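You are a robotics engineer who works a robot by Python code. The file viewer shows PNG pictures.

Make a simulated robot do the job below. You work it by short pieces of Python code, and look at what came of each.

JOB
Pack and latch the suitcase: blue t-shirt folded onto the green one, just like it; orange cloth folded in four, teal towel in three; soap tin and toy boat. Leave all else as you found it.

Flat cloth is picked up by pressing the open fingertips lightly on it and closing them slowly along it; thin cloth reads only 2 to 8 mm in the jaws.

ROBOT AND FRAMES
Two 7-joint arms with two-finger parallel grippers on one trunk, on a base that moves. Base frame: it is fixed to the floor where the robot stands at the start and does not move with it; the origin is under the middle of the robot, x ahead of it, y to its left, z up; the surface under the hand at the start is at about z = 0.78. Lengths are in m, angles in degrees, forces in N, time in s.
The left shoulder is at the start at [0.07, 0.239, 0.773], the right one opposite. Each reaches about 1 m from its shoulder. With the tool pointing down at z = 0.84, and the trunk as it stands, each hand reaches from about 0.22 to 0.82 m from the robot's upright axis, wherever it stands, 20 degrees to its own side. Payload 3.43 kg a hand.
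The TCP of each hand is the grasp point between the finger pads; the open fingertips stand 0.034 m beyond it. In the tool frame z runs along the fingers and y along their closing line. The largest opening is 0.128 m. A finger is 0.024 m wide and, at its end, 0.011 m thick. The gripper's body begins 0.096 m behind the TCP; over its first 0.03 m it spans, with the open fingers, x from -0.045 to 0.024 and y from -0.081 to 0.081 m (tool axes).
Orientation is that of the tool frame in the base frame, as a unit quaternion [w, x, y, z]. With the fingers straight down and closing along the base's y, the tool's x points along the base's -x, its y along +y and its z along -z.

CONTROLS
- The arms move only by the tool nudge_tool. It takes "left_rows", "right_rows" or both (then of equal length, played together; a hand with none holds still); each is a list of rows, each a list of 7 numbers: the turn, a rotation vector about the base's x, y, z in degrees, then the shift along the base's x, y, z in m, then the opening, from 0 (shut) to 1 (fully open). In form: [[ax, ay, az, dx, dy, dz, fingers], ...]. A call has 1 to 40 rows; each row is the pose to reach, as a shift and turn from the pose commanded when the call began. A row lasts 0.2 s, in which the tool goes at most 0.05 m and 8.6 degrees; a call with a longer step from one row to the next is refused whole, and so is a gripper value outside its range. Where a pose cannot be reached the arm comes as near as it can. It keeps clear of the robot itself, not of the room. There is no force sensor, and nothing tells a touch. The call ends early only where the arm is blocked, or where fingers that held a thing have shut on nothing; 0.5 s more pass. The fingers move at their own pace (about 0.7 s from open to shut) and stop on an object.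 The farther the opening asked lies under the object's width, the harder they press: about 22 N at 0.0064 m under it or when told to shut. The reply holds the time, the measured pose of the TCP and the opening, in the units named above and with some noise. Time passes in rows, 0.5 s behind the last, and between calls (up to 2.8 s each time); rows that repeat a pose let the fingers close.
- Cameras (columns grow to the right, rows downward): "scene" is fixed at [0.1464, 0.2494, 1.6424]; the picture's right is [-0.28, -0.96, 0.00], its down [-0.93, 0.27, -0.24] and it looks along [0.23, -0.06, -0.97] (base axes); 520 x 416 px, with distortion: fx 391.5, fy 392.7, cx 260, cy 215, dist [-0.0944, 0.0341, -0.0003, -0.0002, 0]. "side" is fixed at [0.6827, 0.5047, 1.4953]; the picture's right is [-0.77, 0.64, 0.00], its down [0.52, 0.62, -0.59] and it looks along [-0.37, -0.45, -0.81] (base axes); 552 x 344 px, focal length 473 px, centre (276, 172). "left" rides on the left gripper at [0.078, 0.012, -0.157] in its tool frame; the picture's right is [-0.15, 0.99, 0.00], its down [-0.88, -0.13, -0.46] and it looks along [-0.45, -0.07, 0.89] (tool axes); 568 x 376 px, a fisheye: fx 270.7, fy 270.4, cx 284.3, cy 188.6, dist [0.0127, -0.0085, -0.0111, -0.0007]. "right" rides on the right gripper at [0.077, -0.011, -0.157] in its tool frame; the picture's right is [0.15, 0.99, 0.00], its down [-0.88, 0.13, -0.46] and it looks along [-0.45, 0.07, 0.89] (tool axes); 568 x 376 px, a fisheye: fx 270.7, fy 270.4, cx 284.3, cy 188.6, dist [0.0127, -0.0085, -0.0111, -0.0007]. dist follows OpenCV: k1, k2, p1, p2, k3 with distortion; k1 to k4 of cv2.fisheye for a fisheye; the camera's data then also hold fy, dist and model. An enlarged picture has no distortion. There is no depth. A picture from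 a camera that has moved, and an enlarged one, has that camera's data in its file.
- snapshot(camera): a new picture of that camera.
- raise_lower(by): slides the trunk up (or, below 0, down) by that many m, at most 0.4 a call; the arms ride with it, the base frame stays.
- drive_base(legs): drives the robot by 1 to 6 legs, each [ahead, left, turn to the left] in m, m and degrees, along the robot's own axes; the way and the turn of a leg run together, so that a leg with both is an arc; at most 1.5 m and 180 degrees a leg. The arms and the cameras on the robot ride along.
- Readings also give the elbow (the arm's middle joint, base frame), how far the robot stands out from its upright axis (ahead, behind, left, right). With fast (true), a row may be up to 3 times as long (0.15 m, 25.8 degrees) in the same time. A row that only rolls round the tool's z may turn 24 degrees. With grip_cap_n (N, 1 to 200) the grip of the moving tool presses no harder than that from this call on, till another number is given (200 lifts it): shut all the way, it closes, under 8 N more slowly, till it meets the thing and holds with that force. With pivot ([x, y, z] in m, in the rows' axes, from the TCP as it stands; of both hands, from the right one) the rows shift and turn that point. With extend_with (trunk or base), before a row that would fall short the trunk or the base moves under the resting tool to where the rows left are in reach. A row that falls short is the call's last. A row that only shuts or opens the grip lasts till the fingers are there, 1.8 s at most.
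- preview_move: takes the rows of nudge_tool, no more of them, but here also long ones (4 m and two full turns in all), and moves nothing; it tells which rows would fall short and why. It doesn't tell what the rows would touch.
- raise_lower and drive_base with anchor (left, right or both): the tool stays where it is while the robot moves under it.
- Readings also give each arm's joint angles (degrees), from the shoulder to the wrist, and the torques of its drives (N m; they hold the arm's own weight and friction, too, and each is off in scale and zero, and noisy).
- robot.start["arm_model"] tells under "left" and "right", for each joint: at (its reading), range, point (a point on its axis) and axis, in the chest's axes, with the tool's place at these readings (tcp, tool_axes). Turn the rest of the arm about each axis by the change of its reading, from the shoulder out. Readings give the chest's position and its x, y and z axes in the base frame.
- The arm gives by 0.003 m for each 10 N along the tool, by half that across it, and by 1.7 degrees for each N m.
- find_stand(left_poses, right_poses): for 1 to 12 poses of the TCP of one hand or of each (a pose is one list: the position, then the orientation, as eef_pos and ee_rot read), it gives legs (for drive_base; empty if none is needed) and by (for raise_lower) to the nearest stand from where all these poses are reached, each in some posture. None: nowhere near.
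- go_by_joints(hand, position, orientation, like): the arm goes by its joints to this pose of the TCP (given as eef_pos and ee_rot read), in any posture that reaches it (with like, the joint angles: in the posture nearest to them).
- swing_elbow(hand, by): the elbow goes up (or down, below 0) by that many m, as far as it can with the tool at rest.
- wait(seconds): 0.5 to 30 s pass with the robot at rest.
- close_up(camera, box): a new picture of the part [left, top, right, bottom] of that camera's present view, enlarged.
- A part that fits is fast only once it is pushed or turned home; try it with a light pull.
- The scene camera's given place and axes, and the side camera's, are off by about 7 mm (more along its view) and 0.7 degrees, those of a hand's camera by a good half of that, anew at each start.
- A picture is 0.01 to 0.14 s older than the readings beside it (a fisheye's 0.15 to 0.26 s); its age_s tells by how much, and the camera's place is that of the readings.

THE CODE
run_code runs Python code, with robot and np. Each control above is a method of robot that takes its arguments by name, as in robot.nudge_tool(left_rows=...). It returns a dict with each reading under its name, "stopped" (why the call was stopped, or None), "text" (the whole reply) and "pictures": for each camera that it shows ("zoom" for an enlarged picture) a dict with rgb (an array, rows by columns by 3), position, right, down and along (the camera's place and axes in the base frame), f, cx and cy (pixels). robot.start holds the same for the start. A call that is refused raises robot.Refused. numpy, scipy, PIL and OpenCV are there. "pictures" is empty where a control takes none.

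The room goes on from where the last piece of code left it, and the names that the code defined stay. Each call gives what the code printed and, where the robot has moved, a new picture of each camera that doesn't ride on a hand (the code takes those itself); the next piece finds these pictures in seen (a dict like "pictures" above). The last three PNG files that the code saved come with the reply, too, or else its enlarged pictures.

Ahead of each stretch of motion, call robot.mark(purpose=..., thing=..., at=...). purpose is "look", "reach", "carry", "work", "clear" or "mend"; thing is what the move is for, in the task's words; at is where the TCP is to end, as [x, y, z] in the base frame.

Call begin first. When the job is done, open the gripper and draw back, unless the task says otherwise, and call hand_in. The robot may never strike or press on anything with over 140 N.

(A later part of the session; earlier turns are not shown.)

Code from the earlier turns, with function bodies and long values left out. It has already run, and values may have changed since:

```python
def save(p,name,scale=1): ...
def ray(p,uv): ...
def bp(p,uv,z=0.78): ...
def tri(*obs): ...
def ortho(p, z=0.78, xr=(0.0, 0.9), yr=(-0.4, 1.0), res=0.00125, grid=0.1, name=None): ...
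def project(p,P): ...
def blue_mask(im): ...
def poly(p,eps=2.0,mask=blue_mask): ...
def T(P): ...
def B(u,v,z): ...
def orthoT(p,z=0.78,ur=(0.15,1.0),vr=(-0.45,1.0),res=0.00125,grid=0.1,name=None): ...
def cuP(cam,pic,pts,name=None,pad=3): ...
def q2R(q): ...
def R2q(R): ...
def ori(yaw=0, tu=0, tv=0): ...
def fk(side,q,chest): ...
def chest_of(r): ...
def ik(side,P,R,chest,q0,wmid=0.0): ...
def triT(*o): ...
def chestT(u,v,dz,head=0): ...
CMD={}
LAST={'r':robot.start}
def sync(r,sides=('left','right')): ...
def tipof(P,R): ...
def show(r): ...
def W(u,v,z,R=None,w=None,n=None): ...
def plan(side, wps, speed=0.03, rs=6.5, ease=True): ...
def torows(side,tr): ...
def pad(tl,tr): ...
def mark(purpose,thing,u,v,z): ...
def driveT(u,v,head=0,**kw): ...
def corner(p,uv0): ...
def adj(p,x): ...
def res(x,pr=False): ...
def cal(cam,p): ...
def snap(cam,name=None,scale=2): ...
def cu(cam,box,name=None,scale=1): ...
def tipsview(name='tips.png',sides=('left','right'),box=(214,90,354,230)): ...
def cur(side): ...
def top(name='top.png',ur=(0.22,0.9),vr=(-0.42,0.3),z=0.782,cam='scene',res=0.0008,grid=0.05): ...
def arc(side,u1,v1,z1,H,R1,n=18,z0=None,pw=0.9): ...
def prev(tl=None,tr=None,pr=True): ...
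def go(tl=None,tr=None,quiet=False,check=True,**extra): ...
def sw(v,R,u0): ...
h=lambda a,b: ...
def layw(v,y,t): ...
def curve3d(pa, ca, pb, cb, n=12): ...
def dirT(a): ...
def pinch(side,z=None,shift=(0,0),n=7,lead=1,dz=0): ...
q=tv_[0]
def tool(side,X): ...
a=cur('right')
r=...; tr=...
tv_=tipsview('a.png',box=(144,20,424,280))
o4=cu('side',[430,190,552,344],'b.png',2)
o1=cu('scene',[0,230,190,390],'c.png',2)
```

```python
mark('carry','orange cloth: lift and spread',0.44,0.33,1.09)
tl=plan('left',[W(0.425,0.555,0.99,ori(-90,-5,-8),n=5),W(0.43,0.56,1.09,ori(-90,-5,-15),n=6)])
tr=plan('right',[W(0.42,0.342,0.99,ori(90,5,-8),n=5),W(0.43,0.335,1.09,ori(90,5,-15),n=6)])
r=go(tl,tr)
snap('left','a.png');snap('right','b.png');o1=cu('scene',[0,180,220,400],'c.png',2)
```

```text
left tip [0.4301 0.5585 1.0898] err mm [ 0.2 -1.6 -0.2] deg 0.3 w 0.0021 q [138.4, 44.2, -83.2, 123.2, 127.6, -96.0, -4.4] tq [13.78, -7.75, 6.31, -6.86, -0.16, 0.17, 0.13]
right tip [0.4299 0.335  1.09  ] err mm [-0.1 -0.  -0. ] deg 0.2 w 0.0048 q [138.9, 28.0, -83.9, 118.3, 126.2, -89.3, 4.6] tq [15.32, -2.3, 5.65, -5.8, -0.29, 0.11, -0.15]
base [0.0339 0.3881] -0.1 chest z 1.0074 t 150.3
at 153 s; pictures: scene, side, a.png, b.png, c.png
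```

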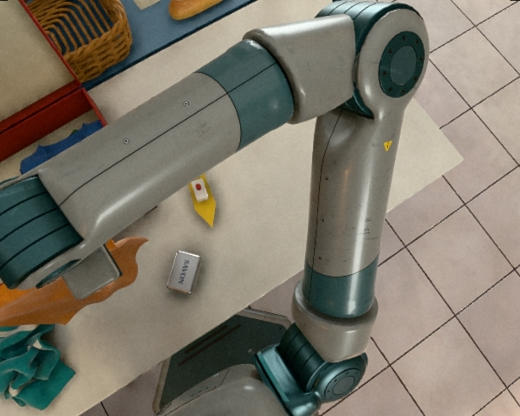

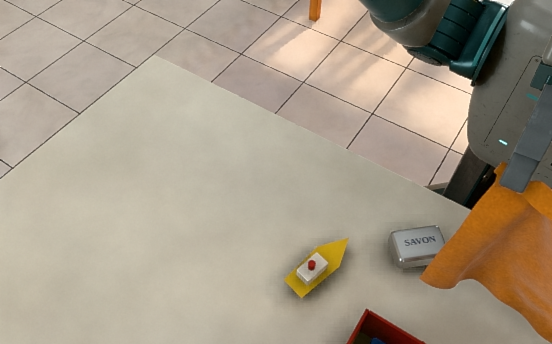

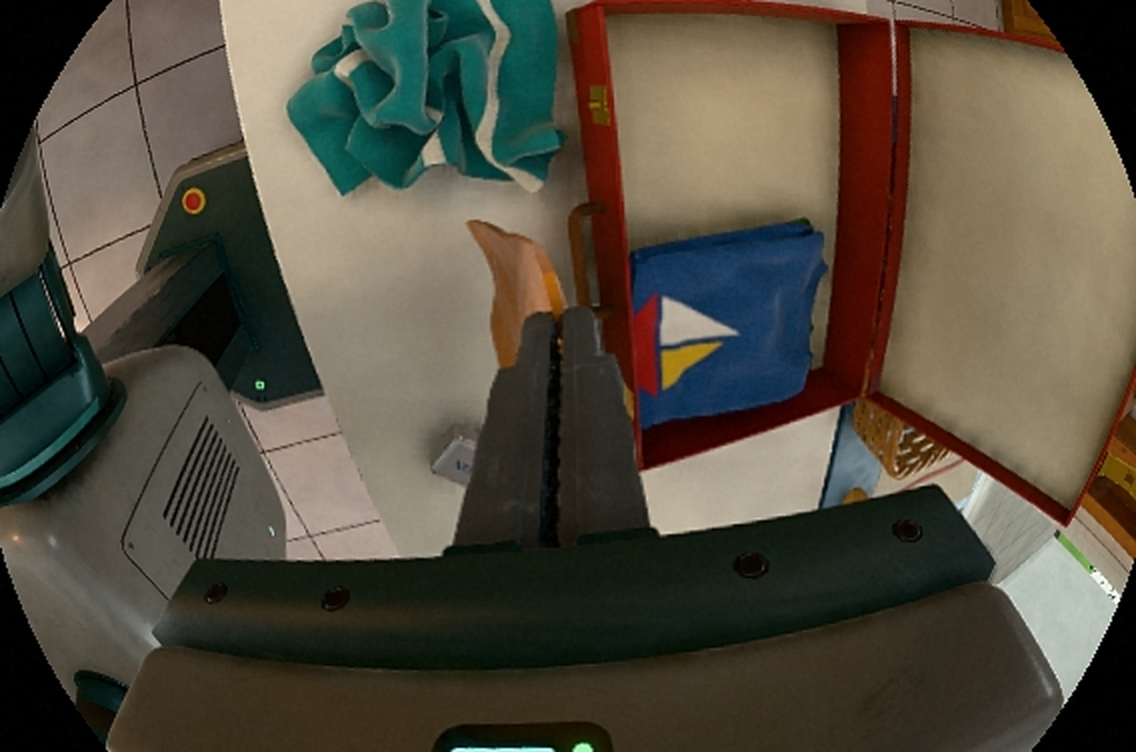

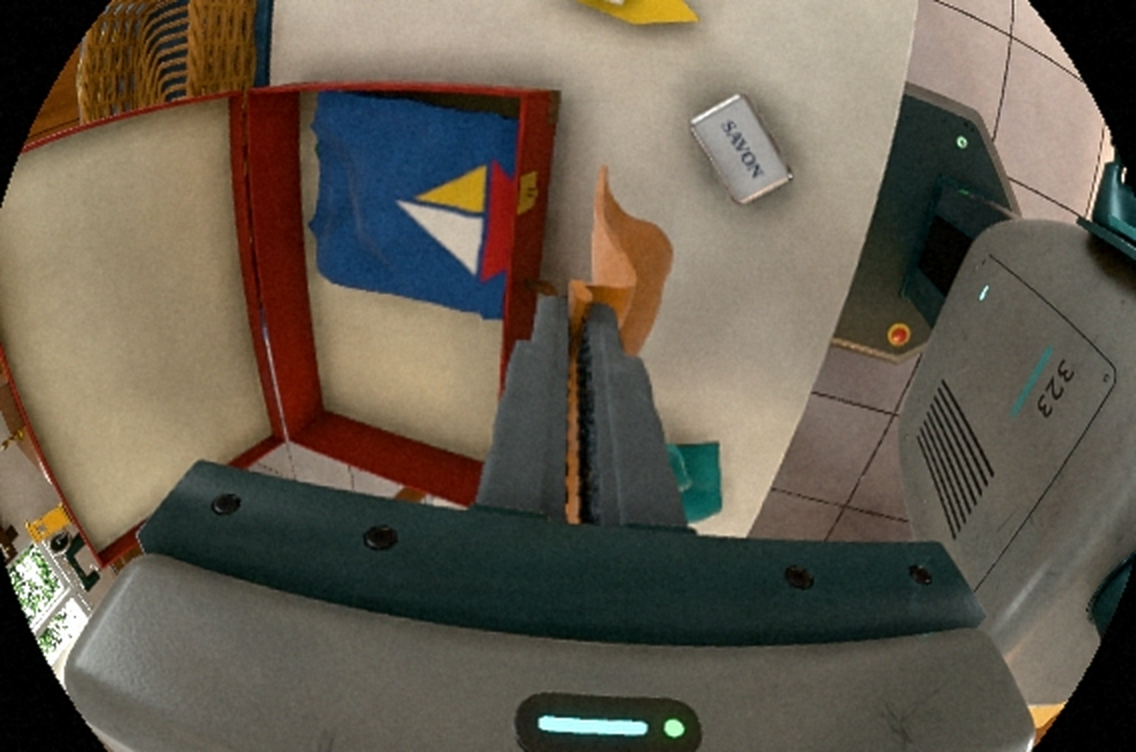

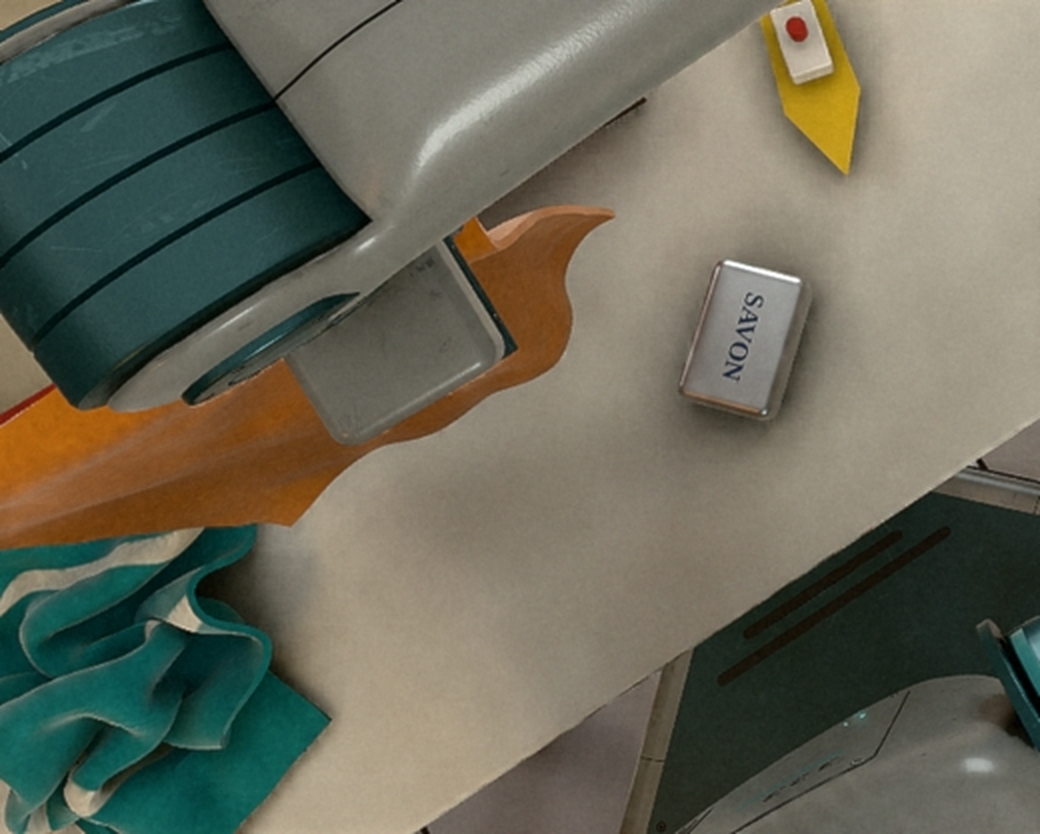

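```python
Lp=snap('left');Rp=snap('right');Sd=snap('side')
tv_=tipsview('a.png',box=(234,100,334,200))
print('BL',triT((Lp,h(469,221)),(o1,h(293,525))),'BR',triT((Rp,h(604,166)),(o1,h(614,214))))
d=cu('side',[400,130,552,344],'b.png',2)
print(LAST['r']['left_gripper_width'])
```

```text
BL (array([0.4178, 0.5443, 0.8096]), [0.0015, 0.0015]) BR (array([0.493 , 0.3209, 0.7554]), [0.0054, 0.0054])
0.0021
at 154 s; pictures: a.png, b.png
```

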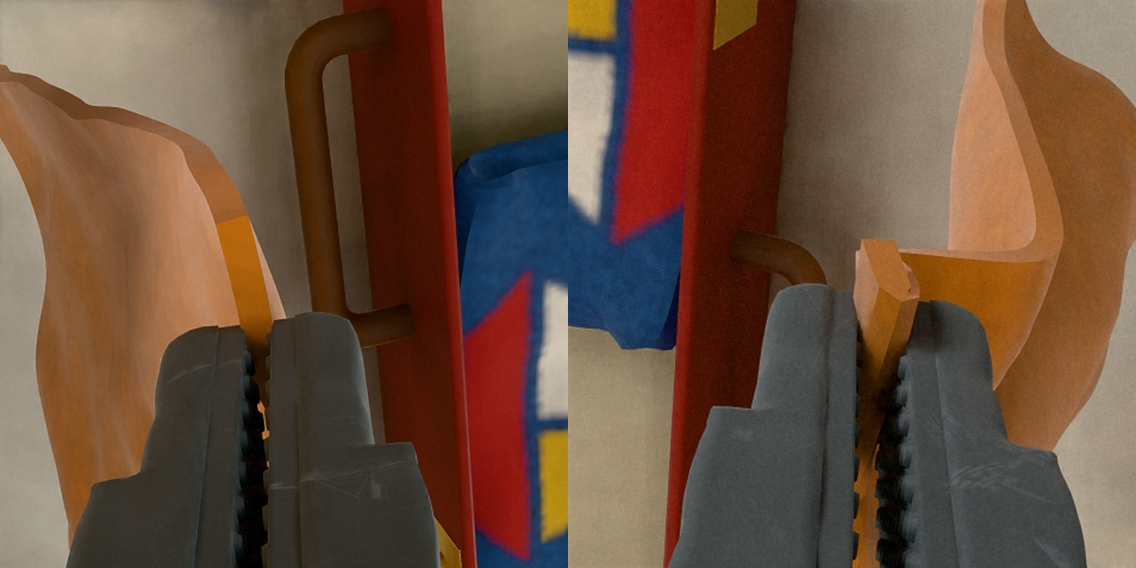

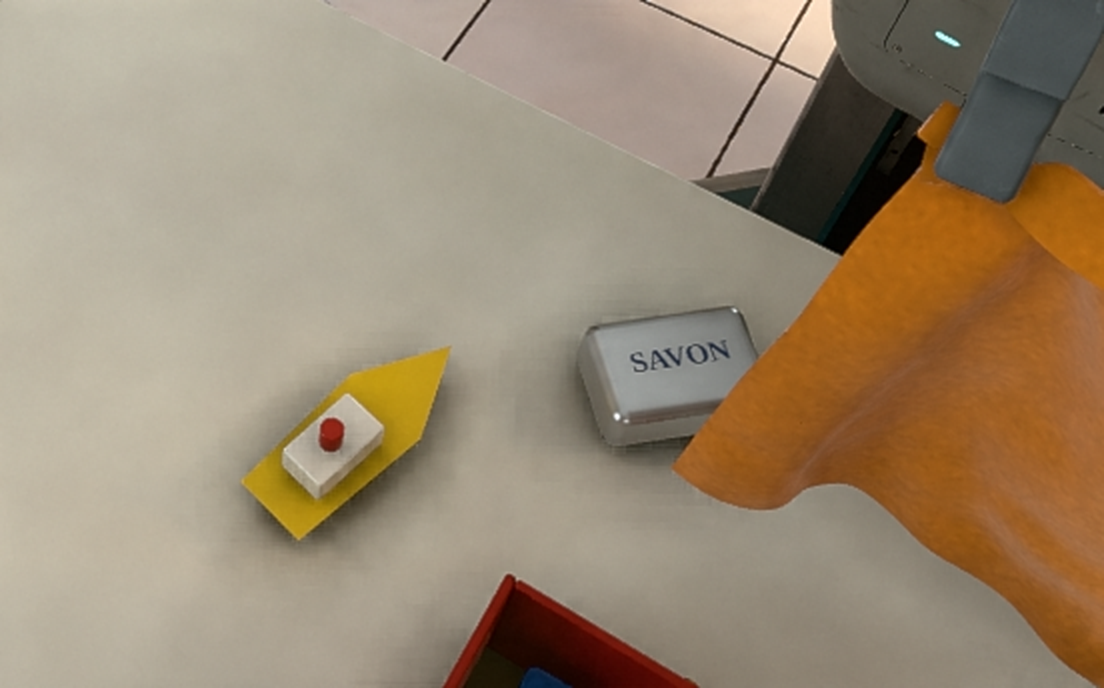

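```python
print('BR',triT((Rp,h(604,166)),(d,h(673,467))))
mark('carry','orange cloth to the free table',0.70,0.02,1.08)
tl=plan('left',[W(0.44,0.556,1.115,n=2),W(0.47,0.505,1.14,n=4)])
tr=plan('right',[W(0.44,0.330,1.115,n=2),W(0.47,0.275,1.14,n=4)])
r=go(tl,tr)
r=driveT(0.02,-0.09)
snap('left','a.png');d=cu('side',[0,0,330,300],'b.png',2);o1=cu('scene',[200,20,440,260],'c.png',2)
```

```text
BR (array([0.4679, 0.3022, 0.8889]), [0.002, 0.002])
left tip [0.4703 0.5033 1.14  ] err mm [ 0.4 -1.7 -0. ] deg 0.3 w 0.0021 q [138.9, 34.2, -83.9, 109.5, 126.4, -98.1, -7.4] tq [15.75, -3.81, 6.82, -5.94, -0.11, -0.16, 0.01]
right tip [0.4696 0.2746 1.1396] err mm [-0.5 -0.5 -0.4] deg 0.2 w 0.0048 q [138.7, 34.2, -83.4, 109.8, 126.1, -98.0, -7.1] tq [16.53, -4.14, 6.05, -5.88, -0.39, -0.12, -0.25]
base [0.0339 0.3881] -0.1 chest z 1.0078 t 156.5
left tip [0.4577 0.0335 1.1397] err mm [0. 0. 0.] deg 0.0 w 0.0021 q [138.9, 34.3, -83.9, 109.6, 126.4, -98.1, -7.4] tq [15.7, -5.32, 6.77, -6.05, -0.11, 0.03, 0.12]
right tip [ 0.4599 -0.1953  1.1398] err mm [0. 0. 0.] deg 0.0 w 0.0048 q [138.6, 34.1, -83.4, 109.7, 126.1, -98.1, -7.2] tq [16.84, -3.2, 5.7, -4.98, -0.29, -0.28, -0.16]
base [ 0.0233 -0.085 ] 0.5 chest z 1.0078 t 159.9
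at 162 s; pictures: scene, side, a.png, b.png, c.png
```

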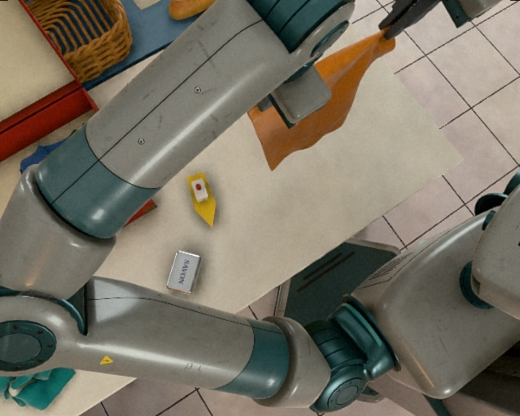

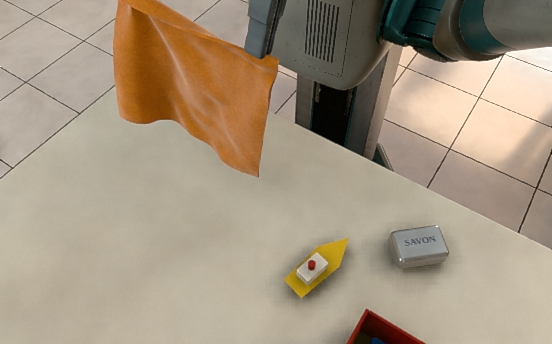

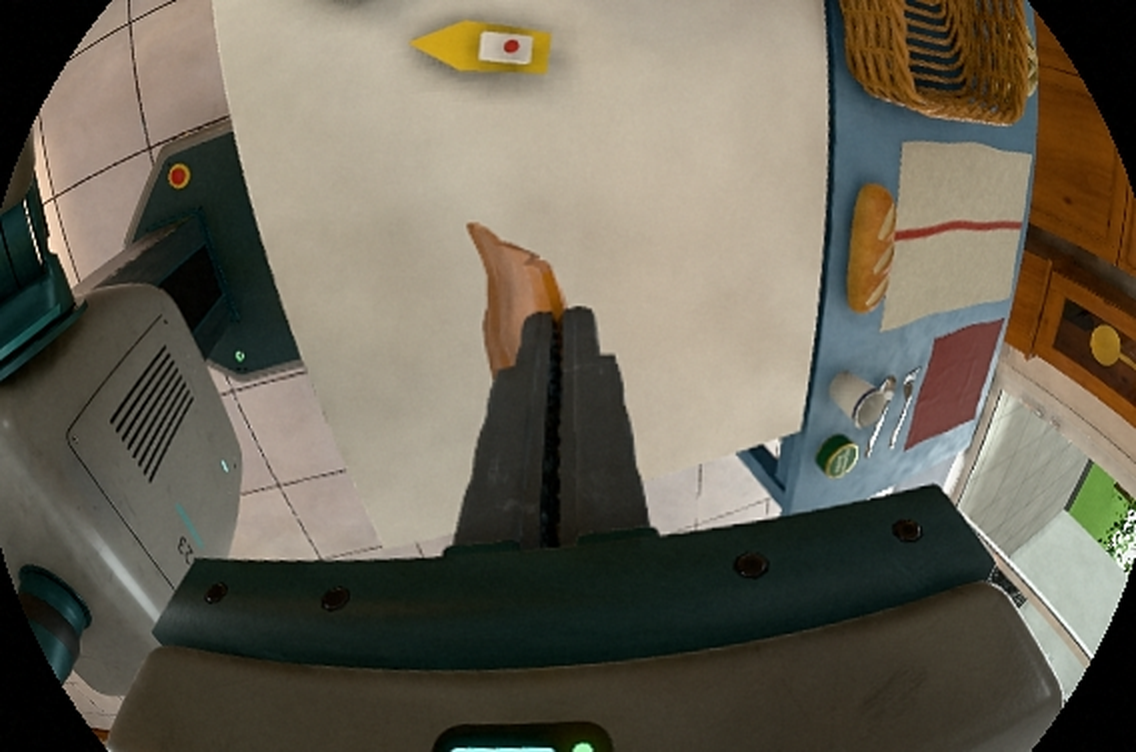

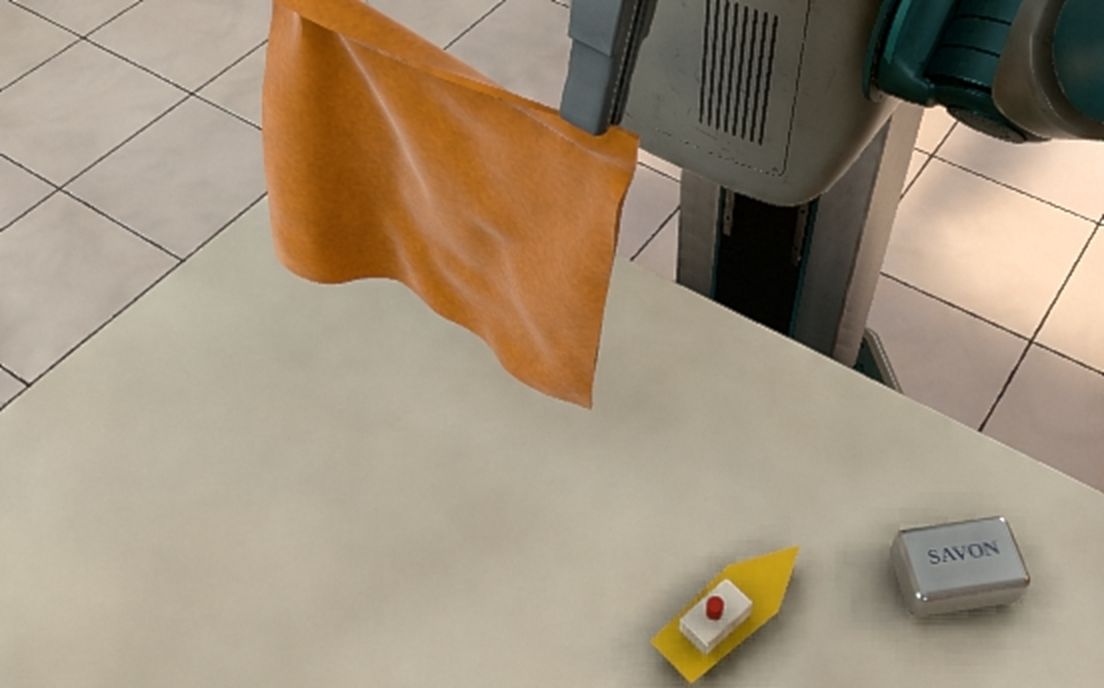

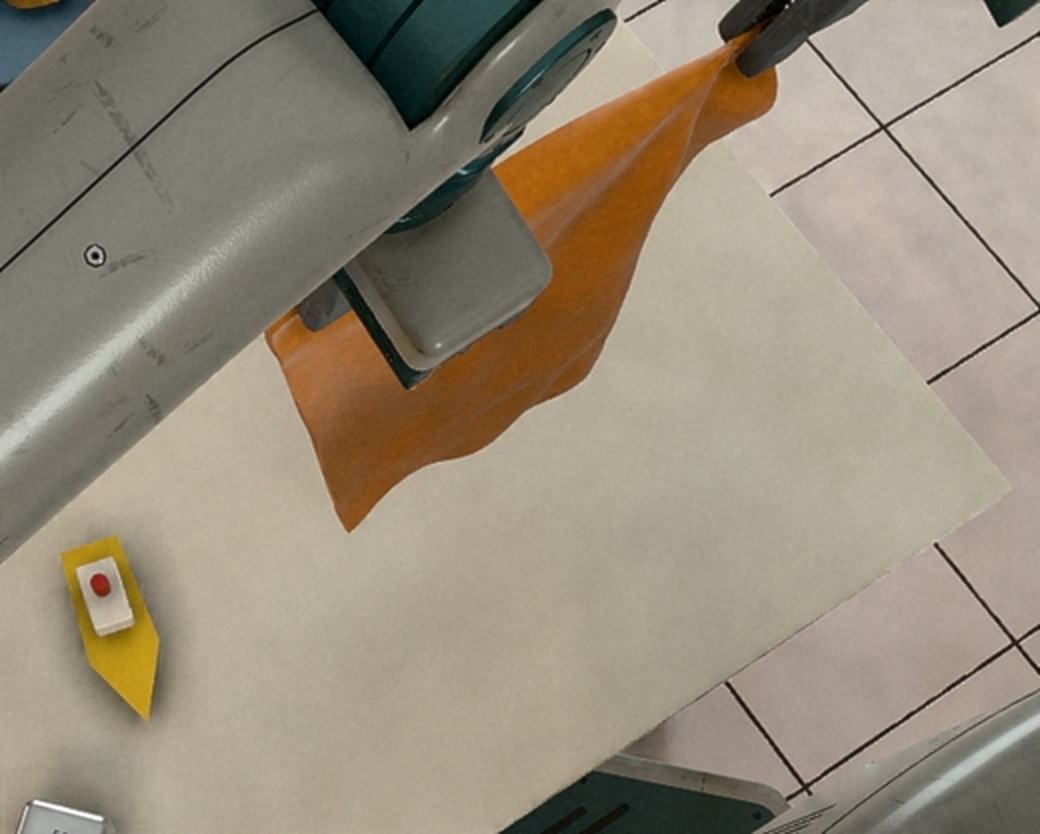

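```python
mark('work','orange cloth: spread it flat',0.44,0.03,0.84)
tl=plan('left',[W(0.64,0.03,1.12,ori(-90,-5,-20),n=6),W(0.775,0.03,1.075,ori(-90,-5,-25),n=6),W(0.77,0.03,1.045,n=2),W(0.70,0.03,1.005,ori(-90,-5,-22),n=4),W(0.56,0.03,0.91,ori(-90,-5,-15),n=7),W(0.45,0.03,0.84,ori(-90,-5,-10),n=6)])
tr=plan('right',[W(0.64,-0.198,1.10,ori(90,5,-20),n=6),W(0.775,-0.198,1.05,ori(90,5,-25),n=6),W(0.77,-0.198,1.02,n=2),W(0.705,-0.198,0.983,ori(90,5,-22),n=4),W(0.575,-0.198,0.895,ori(90,5,-15),n=7),W(0.472,-0.198,0.834,ori(90,5,-10),n=6)])
r=go(tl,tr)
p=top('a.png',ur=(0.38,0.82),vr=(-0.3,0.12),res=0.0005);snap('left','b.png');snap('right','c.png');
```

```text
left tip [0.4491 0.0287 0.8399] err mm [-1.  -1.5 -0.1] deg 0.3 w 0.0021 q [114.3, 36.5, -97.5, 139.5, 97.0, -77.4, 12.3] tq [18.35, -3.17, 7.94, -3.4, 0.1, -0.07, 0.05]
right tip [ 0.4715 -0.1997  0.834 ] err mm [-0.6 -1.9 -0.1] deg 0.4 w 0.0048 q [112.9, 37.8, -98.3, 136.9, 95.5, -77.4, 9.6] tq [19.45, -1.94, 7.54, -2.45, -0.05, -0.18, -0.19]
base [ 0.0232 -0.0853] 0.5 chest z 1.0076 t 168.6
at 169 s; pictures: scene, side, a.png, b.png, c.png
```

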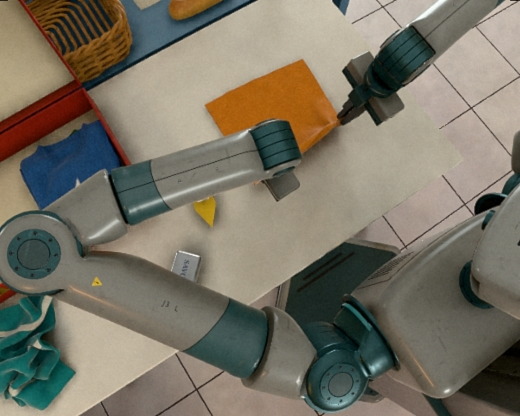

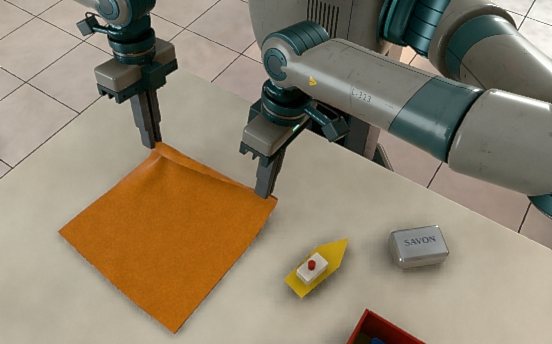

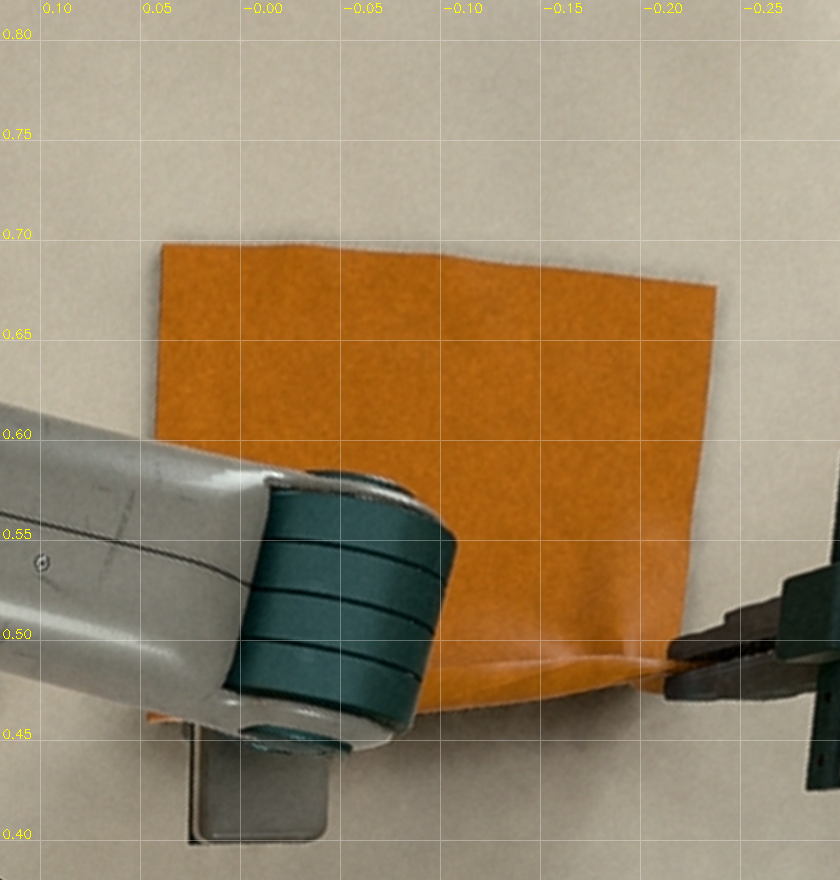

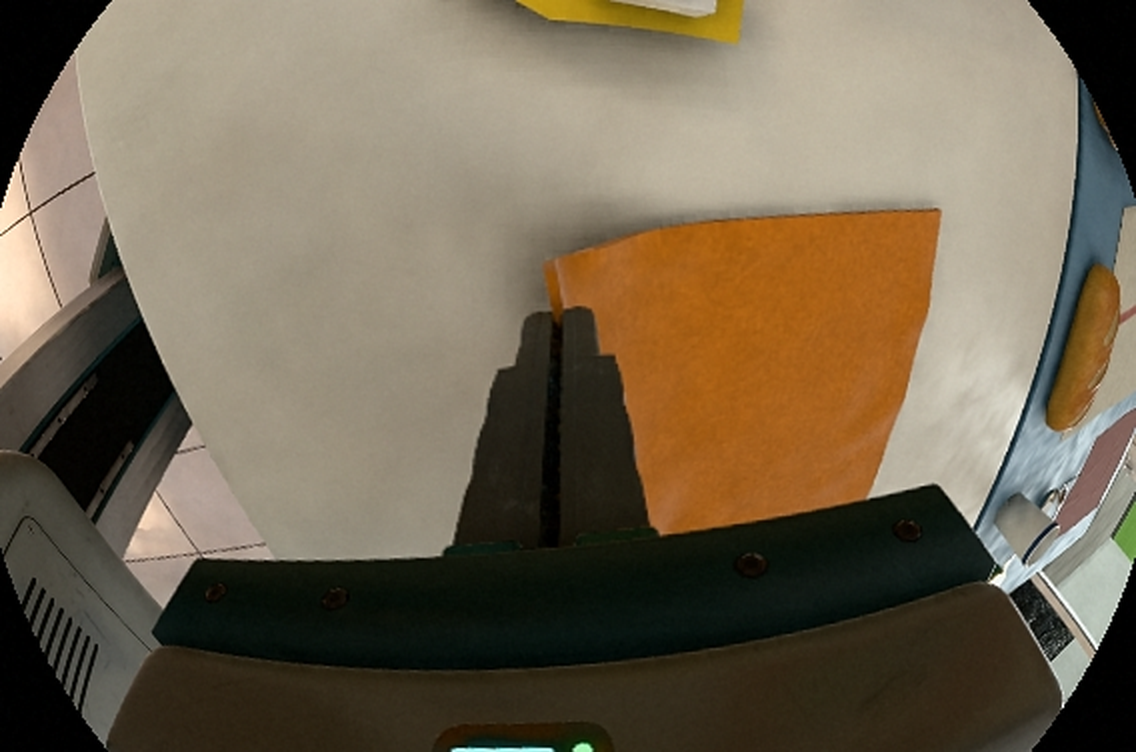

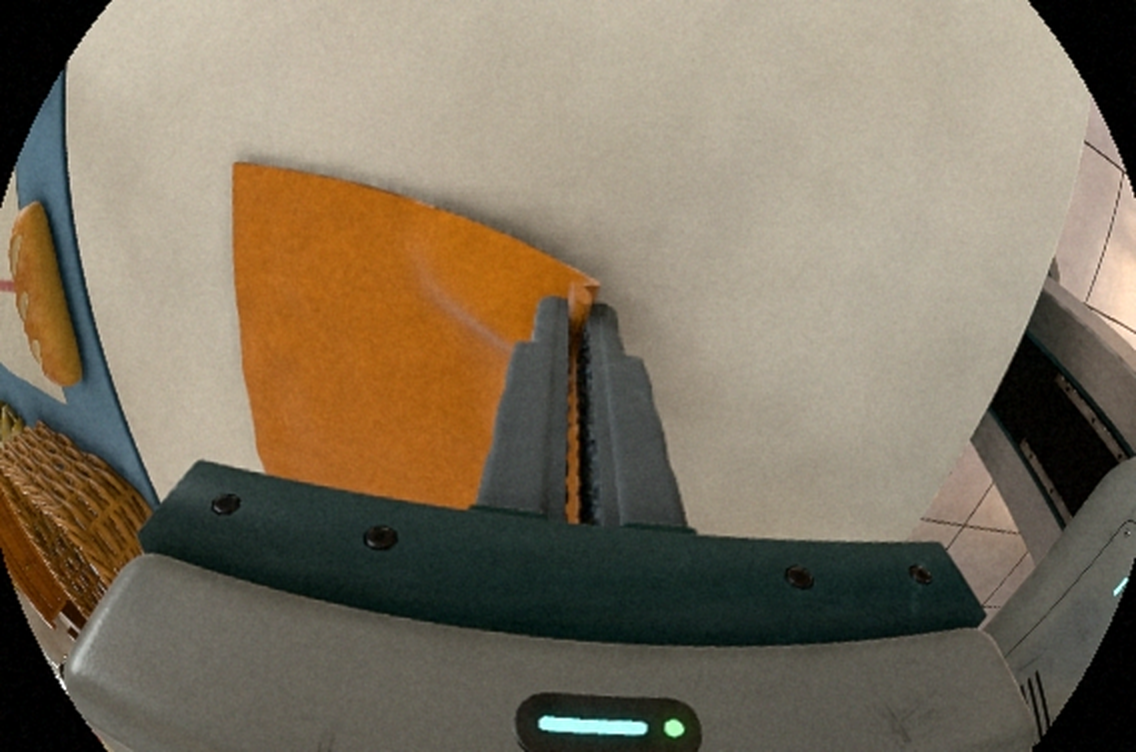

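```python
mark('work','orange cloth: first fold',0.689,0.01,0.797)
tl=plan('left',[W(0.50,0.026,0.885,ori(-91,-5,-4),n=4),W(0.56,0.021,0.90,ori(-92,-5,4),n=3),W(0.63,0.015,0.855,ori(-93,-5,13),n=4),W(0.686,0.010,0.799,ori(-94,-5,20),n=5)])
tr=plan('right',[W(0.497,-0.203,0.865,ori(89,5,-4),n=4),W(0.54,-0.208,0.875,ori(88,5,4),n=3),W(0.597,-0.213,0.842,ori(87,5,13),n=4),W(0.644,-0.217,0.799,ori(86,5,20),n=5)])
r=go(tl,tr)
p=top('a.png',ur=(0.48,0.78),vr=(-0.3,0.12),res=0.0004,z=0.785);tv_=tipsview('b.png',box=(174,50,394,250))
```

```text
left tip [0.6857 0.0086 0.7992] err mm [-0.4 -1.3  0.3] deg 0.2 w 0.0021 q [97.8, 15.9, -98.2, 61.3, 116.7, -98.8, -49.6] tq [29.35, -0.21, 8.62, -1.52, 0.22, -0.28, 0.1]
right tip [ 0.6436 -0.2185  0.7984] err mm [-0.5 -1.5 -0.6] deg 0.2 w 0.0048 q [99.6, 25.8, -99.9, 76.9, 118.0, -95.3, -36.2] tq [28.65, -1.31, 9.22, -1.02, 0.42, -0.51, -0.18]
base [ 0.0232 -0.0853] 0.5 chest z 1.0087 t 173.2
at 173 s; pictures: scene, side, a.png, b.png
```

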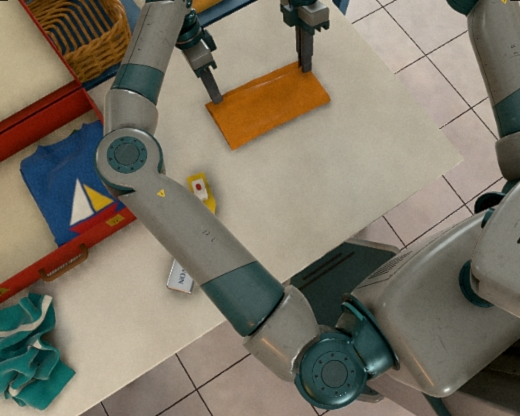

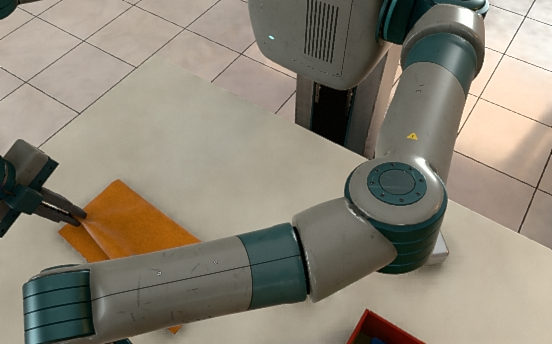

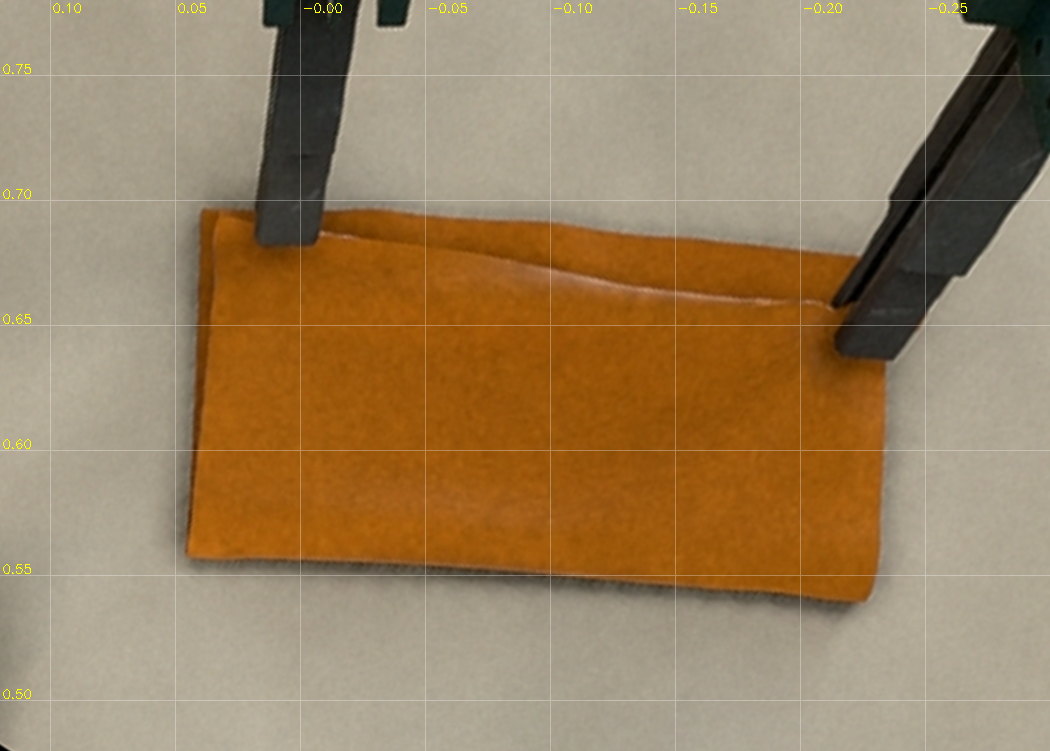

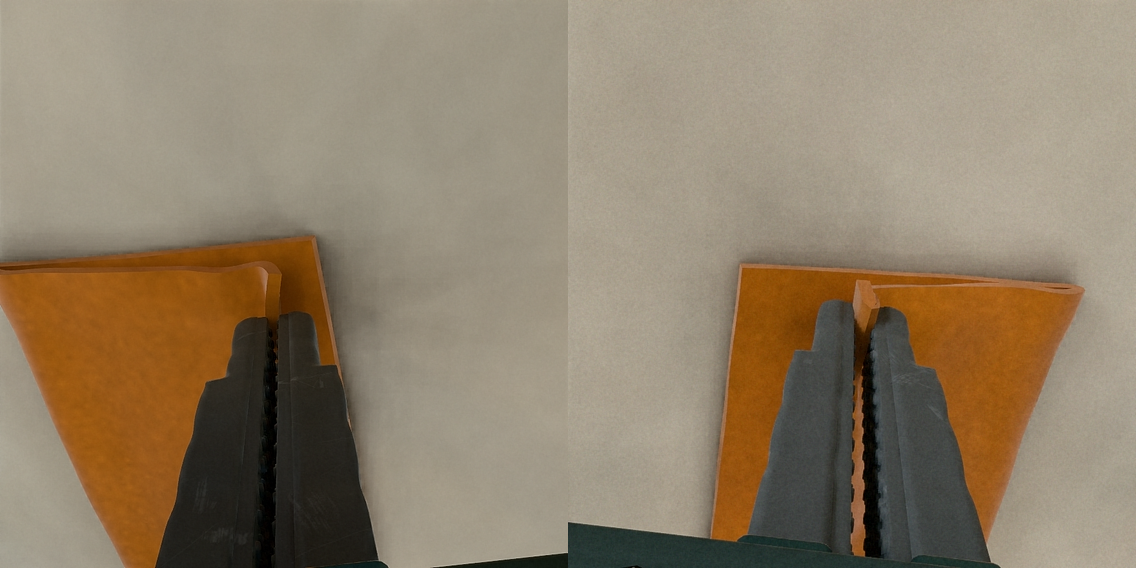

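```python
mark('clear','orange cloth',0.62,-0.096,0.84)
tl=plan('left',[W(0.687,0.012,0.796,n=1),W(0.689,0.012,0.799,w=0.022,n=2),W(0.70,0.012,0.83,w=0.03,n=3),W(0.67,-0.02,0.86,ori(-60,-3,8),0.04,n=5),W(0.62,-0.096,0.845,ori(-4),0.045,n=8)])
tr=plan('right',[W(0.645,-0.215,0.797,n=1),W(0.650,-0.215,0.802,w=0.026,n=2),W(0.668,-0.215,0.83,w=0.034,n=3),W(0.60,-0.30,0.90,ori(86,5,5),0.036,n=5),W(0.48,-0.34,0.93,ori(86,5,0),n=8)])
r=go(tl,tr)
Lp=snap('left','b.png');Lw=cu('left',[120,60,450,280]);orthoT(Lw,0.786,(0.5,0.75),(-0.28,0.1),0.0004,0.05,'a.png');d=cu('side',[40,160,250,344],'c.png',2)
```

```text
left tip [ 0.62   -0.0973  0.8453] err mm [ 0.1 -1.4  0.3] deg 0.3 w 0.0441 q [116.0, 10.5, -110.7, 89.7, 116.4, -76.3, 66.7] tq [24.96, 0.64, 9.22, -4.1, 0.15, 0.03, 0.06]
right tip [ 0.4796 -0.3412  0.9295] err mm [-0.3 -1.3 -0.5] deg 0.3 w 0.0342 q [119.6, 56.4, -93.4, 123.4, 117.2, -93.6, -17.1] tq [17.55, -6.94, 8.66, -2.81, 0.13, 0.18, -0.19]
base [ 0.0232 -0.0853] 0.5 chest z 1.0077 t 178.3
at 178 s; pictures: scene, side, b.png, a.png, c.png
```

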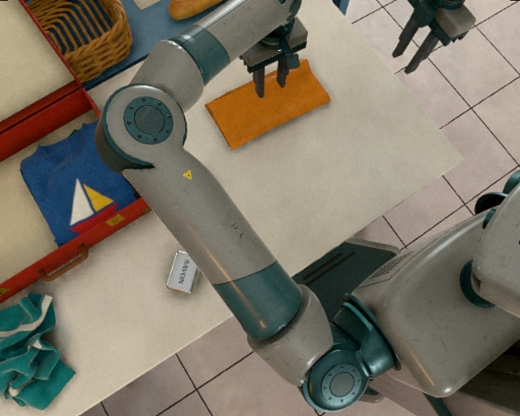

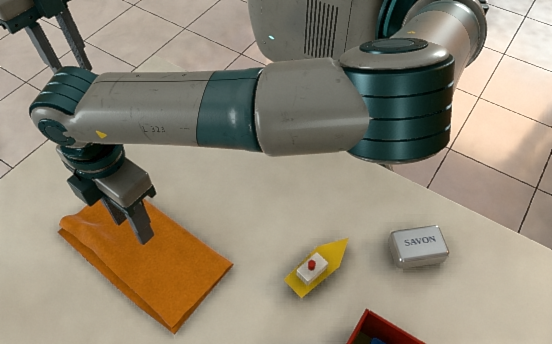

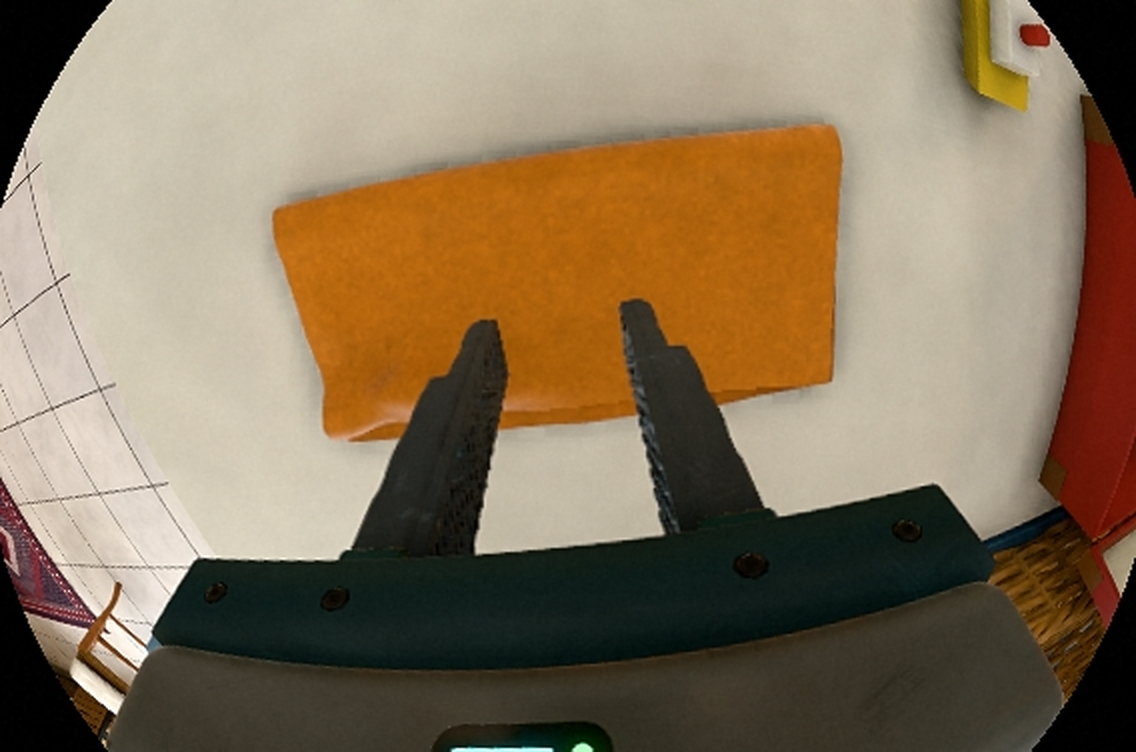

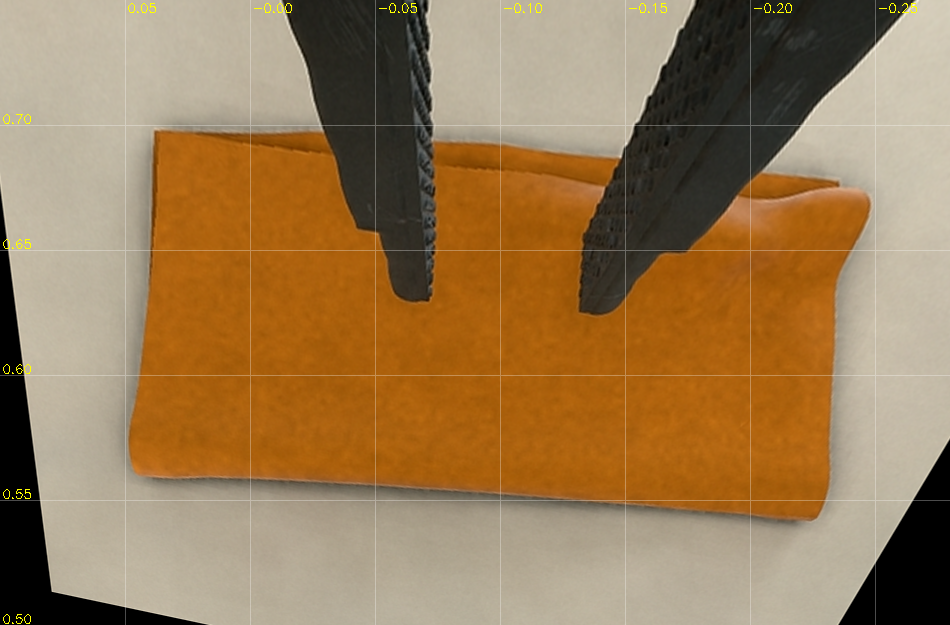

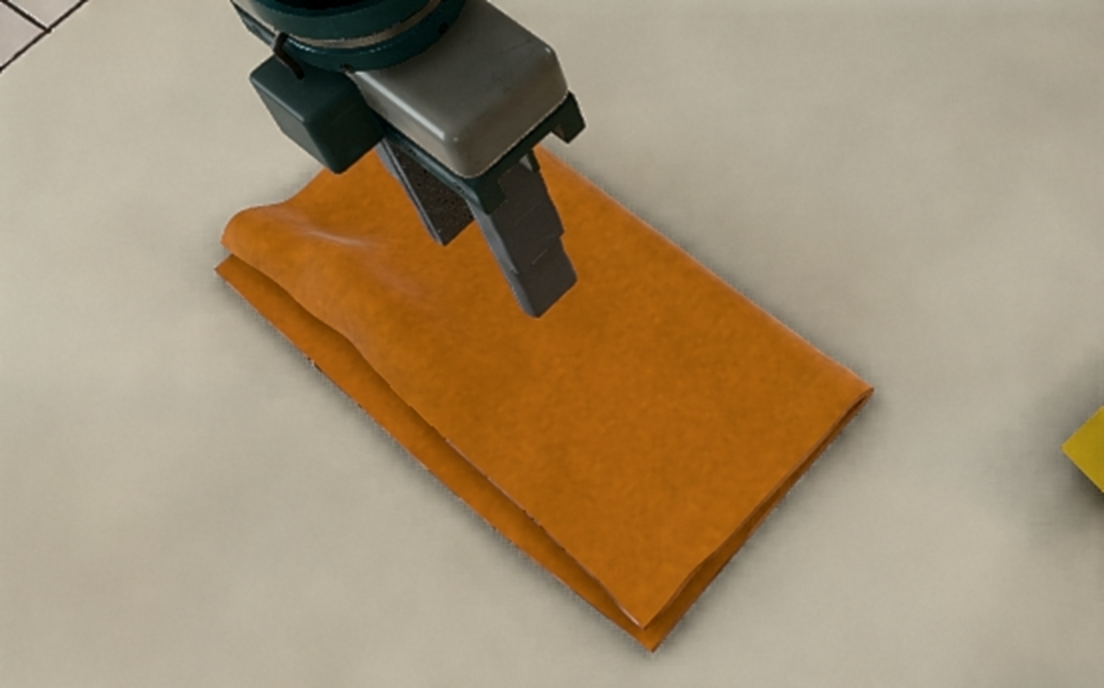

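```python
mark('reach','orange cloth: middle line',0.624,-0.0955,0.783)
tl=plan('left',[W(0.624,-0.095,0.795,n=3),W(0.624,-0.095,0.7835,n=2)])
r=go(tl,None)
r=go(pinch('left',0.783,(0,0),n=8,lead=0),None)
tipsview('a.png',sides=('left',),box=(174,50,394,250));d=cu('side',[40,160,250,344],'b.png',2)
```

```text
left tip [ 0.6239 -0.0966  0.7866] err mm [-0.1 -1.8  3.1] deg 0.3 w 0.0441 q [112.0, 9.9, -114.2, 90.7, 112.6, -71.1, 67.9] tq [23.2, -0.3, 7.71, -3.26, 0.17, 0.21, 0.08]
right tip [ 0.4792 -0.3408  0.9297] err mm [-0.8 -1.  -0.3] deg 0.3 w 0.0342 q [119.5, 56.4, -93.5, 123.5, 117.1, -93.6, -17.0] tq [16.88, -6.0, 7.67, -3.39, 0.06, 0.11, -0.22]
base [ 0.0232 -0.0853] 0.5 chest z 1.0085 t 179.6
left tip [ 0.6239 -0.0968  0.7868] err mm [ 0.  -1.8  3.8] deg 0.2 w 0.009 q [111.9, 10.1, -114.0, 90.9, 112.4, -71.1, 67.8] tq [22.08, 0.64, 6.73, -2.52, 0.13, -0.11, 0.07]
right tip [ 0.4794 -0.3411  0.9296] err mm [-0.6 -1.3 -0.4] deg 0.3 w 0.0342 q [119.5, 56.4, -93.5, 123.4, 117.1, -93.6, -17.0] tq [17.18, -6.93, 7.84, -3.74, 0.09, 0.08, -0.2]
base [ 0.0232 -0.0853] 0.5 chest z 1.0084 t 182.5
at 183 s; pictures: scene, side, a.png, b.png
```

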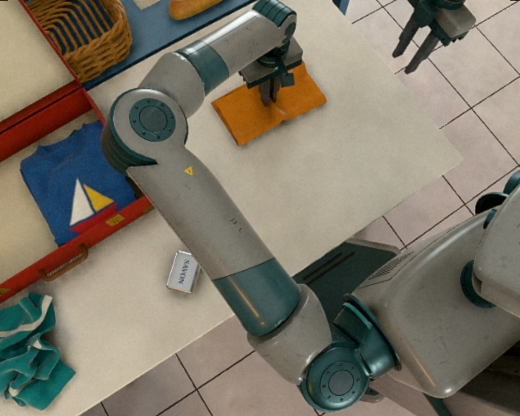

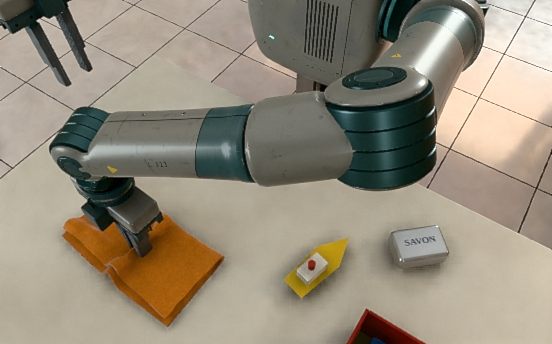

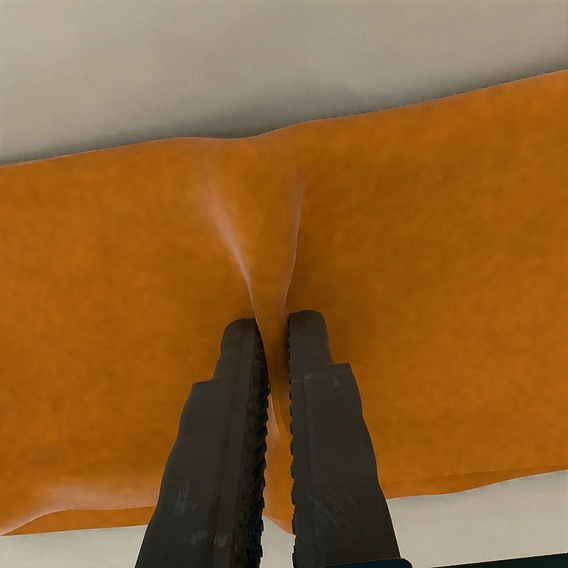

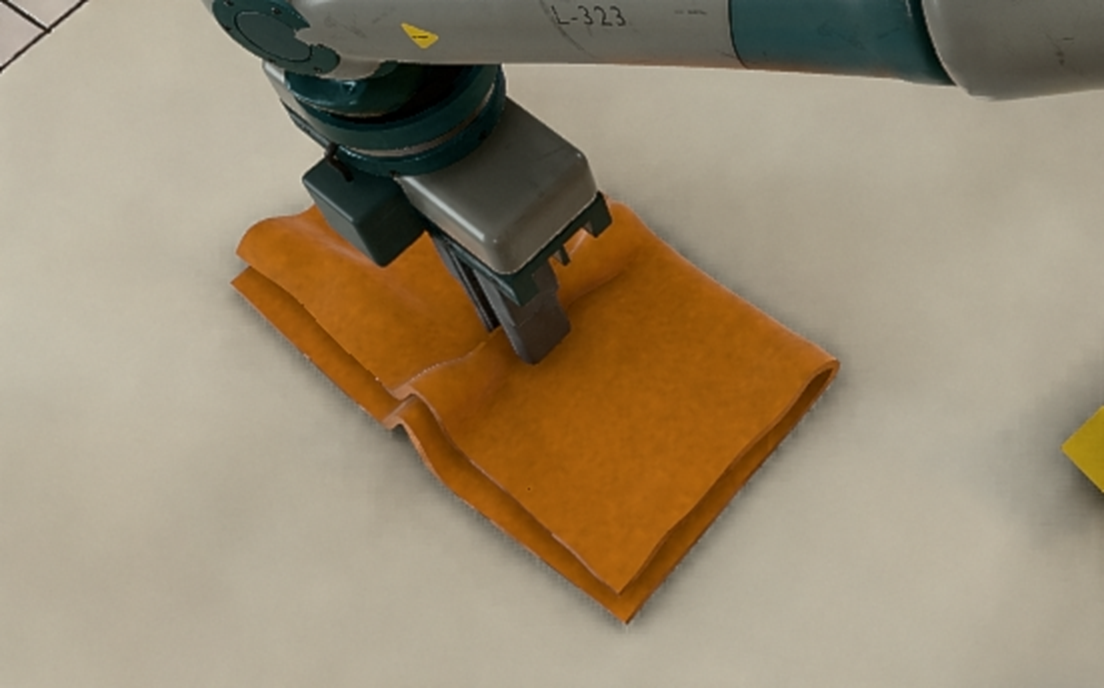

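```python
mark('carry','orange cloth folded in four',0.63,0.384,0.84)
tl=plan('left',[W(0.624,-0.095,0.83,n=3),W(0.624,-0.09,0.93,n=5),W(0.63,-0.05,0.99,ori(-20),n=4)])
r=go(tl,None)
snap('left','a.png');d=cu('side',[0,110,230,320],'b.png',2);o1=cu('scene',[190,10,350,170],'c.png',2)
```

```text
left tip [ 0.6296 -0.0511  0.9904] err mm [-0.3 -1.2  0.4] deg 0.3 w 0.0084 q [124.0, 14.7, -103.7, 81.2, 122.8, -91.4, 42.2] tq [24.13, 0.52, 9.02, -4.65, 0.11, 0.01, 0.0]
right tip [ 0.4796 -0.341   0.9296] err mm [-0.4 -1.1 -0.4] deg 0.3 w 0.0342 q [119.6, 56.4, -93.4, 123.4, 117.3, -93.7, -17.1] tq [17.54, -7.17, 7.88, -3.42, 0.1, 0.06, -0.24]
base [ 0.0232 -0.0853] 0.5 chest z 1.0072 t 185.9
at 188 s; pictures: scene, side, a.png, b.png, c.png
```

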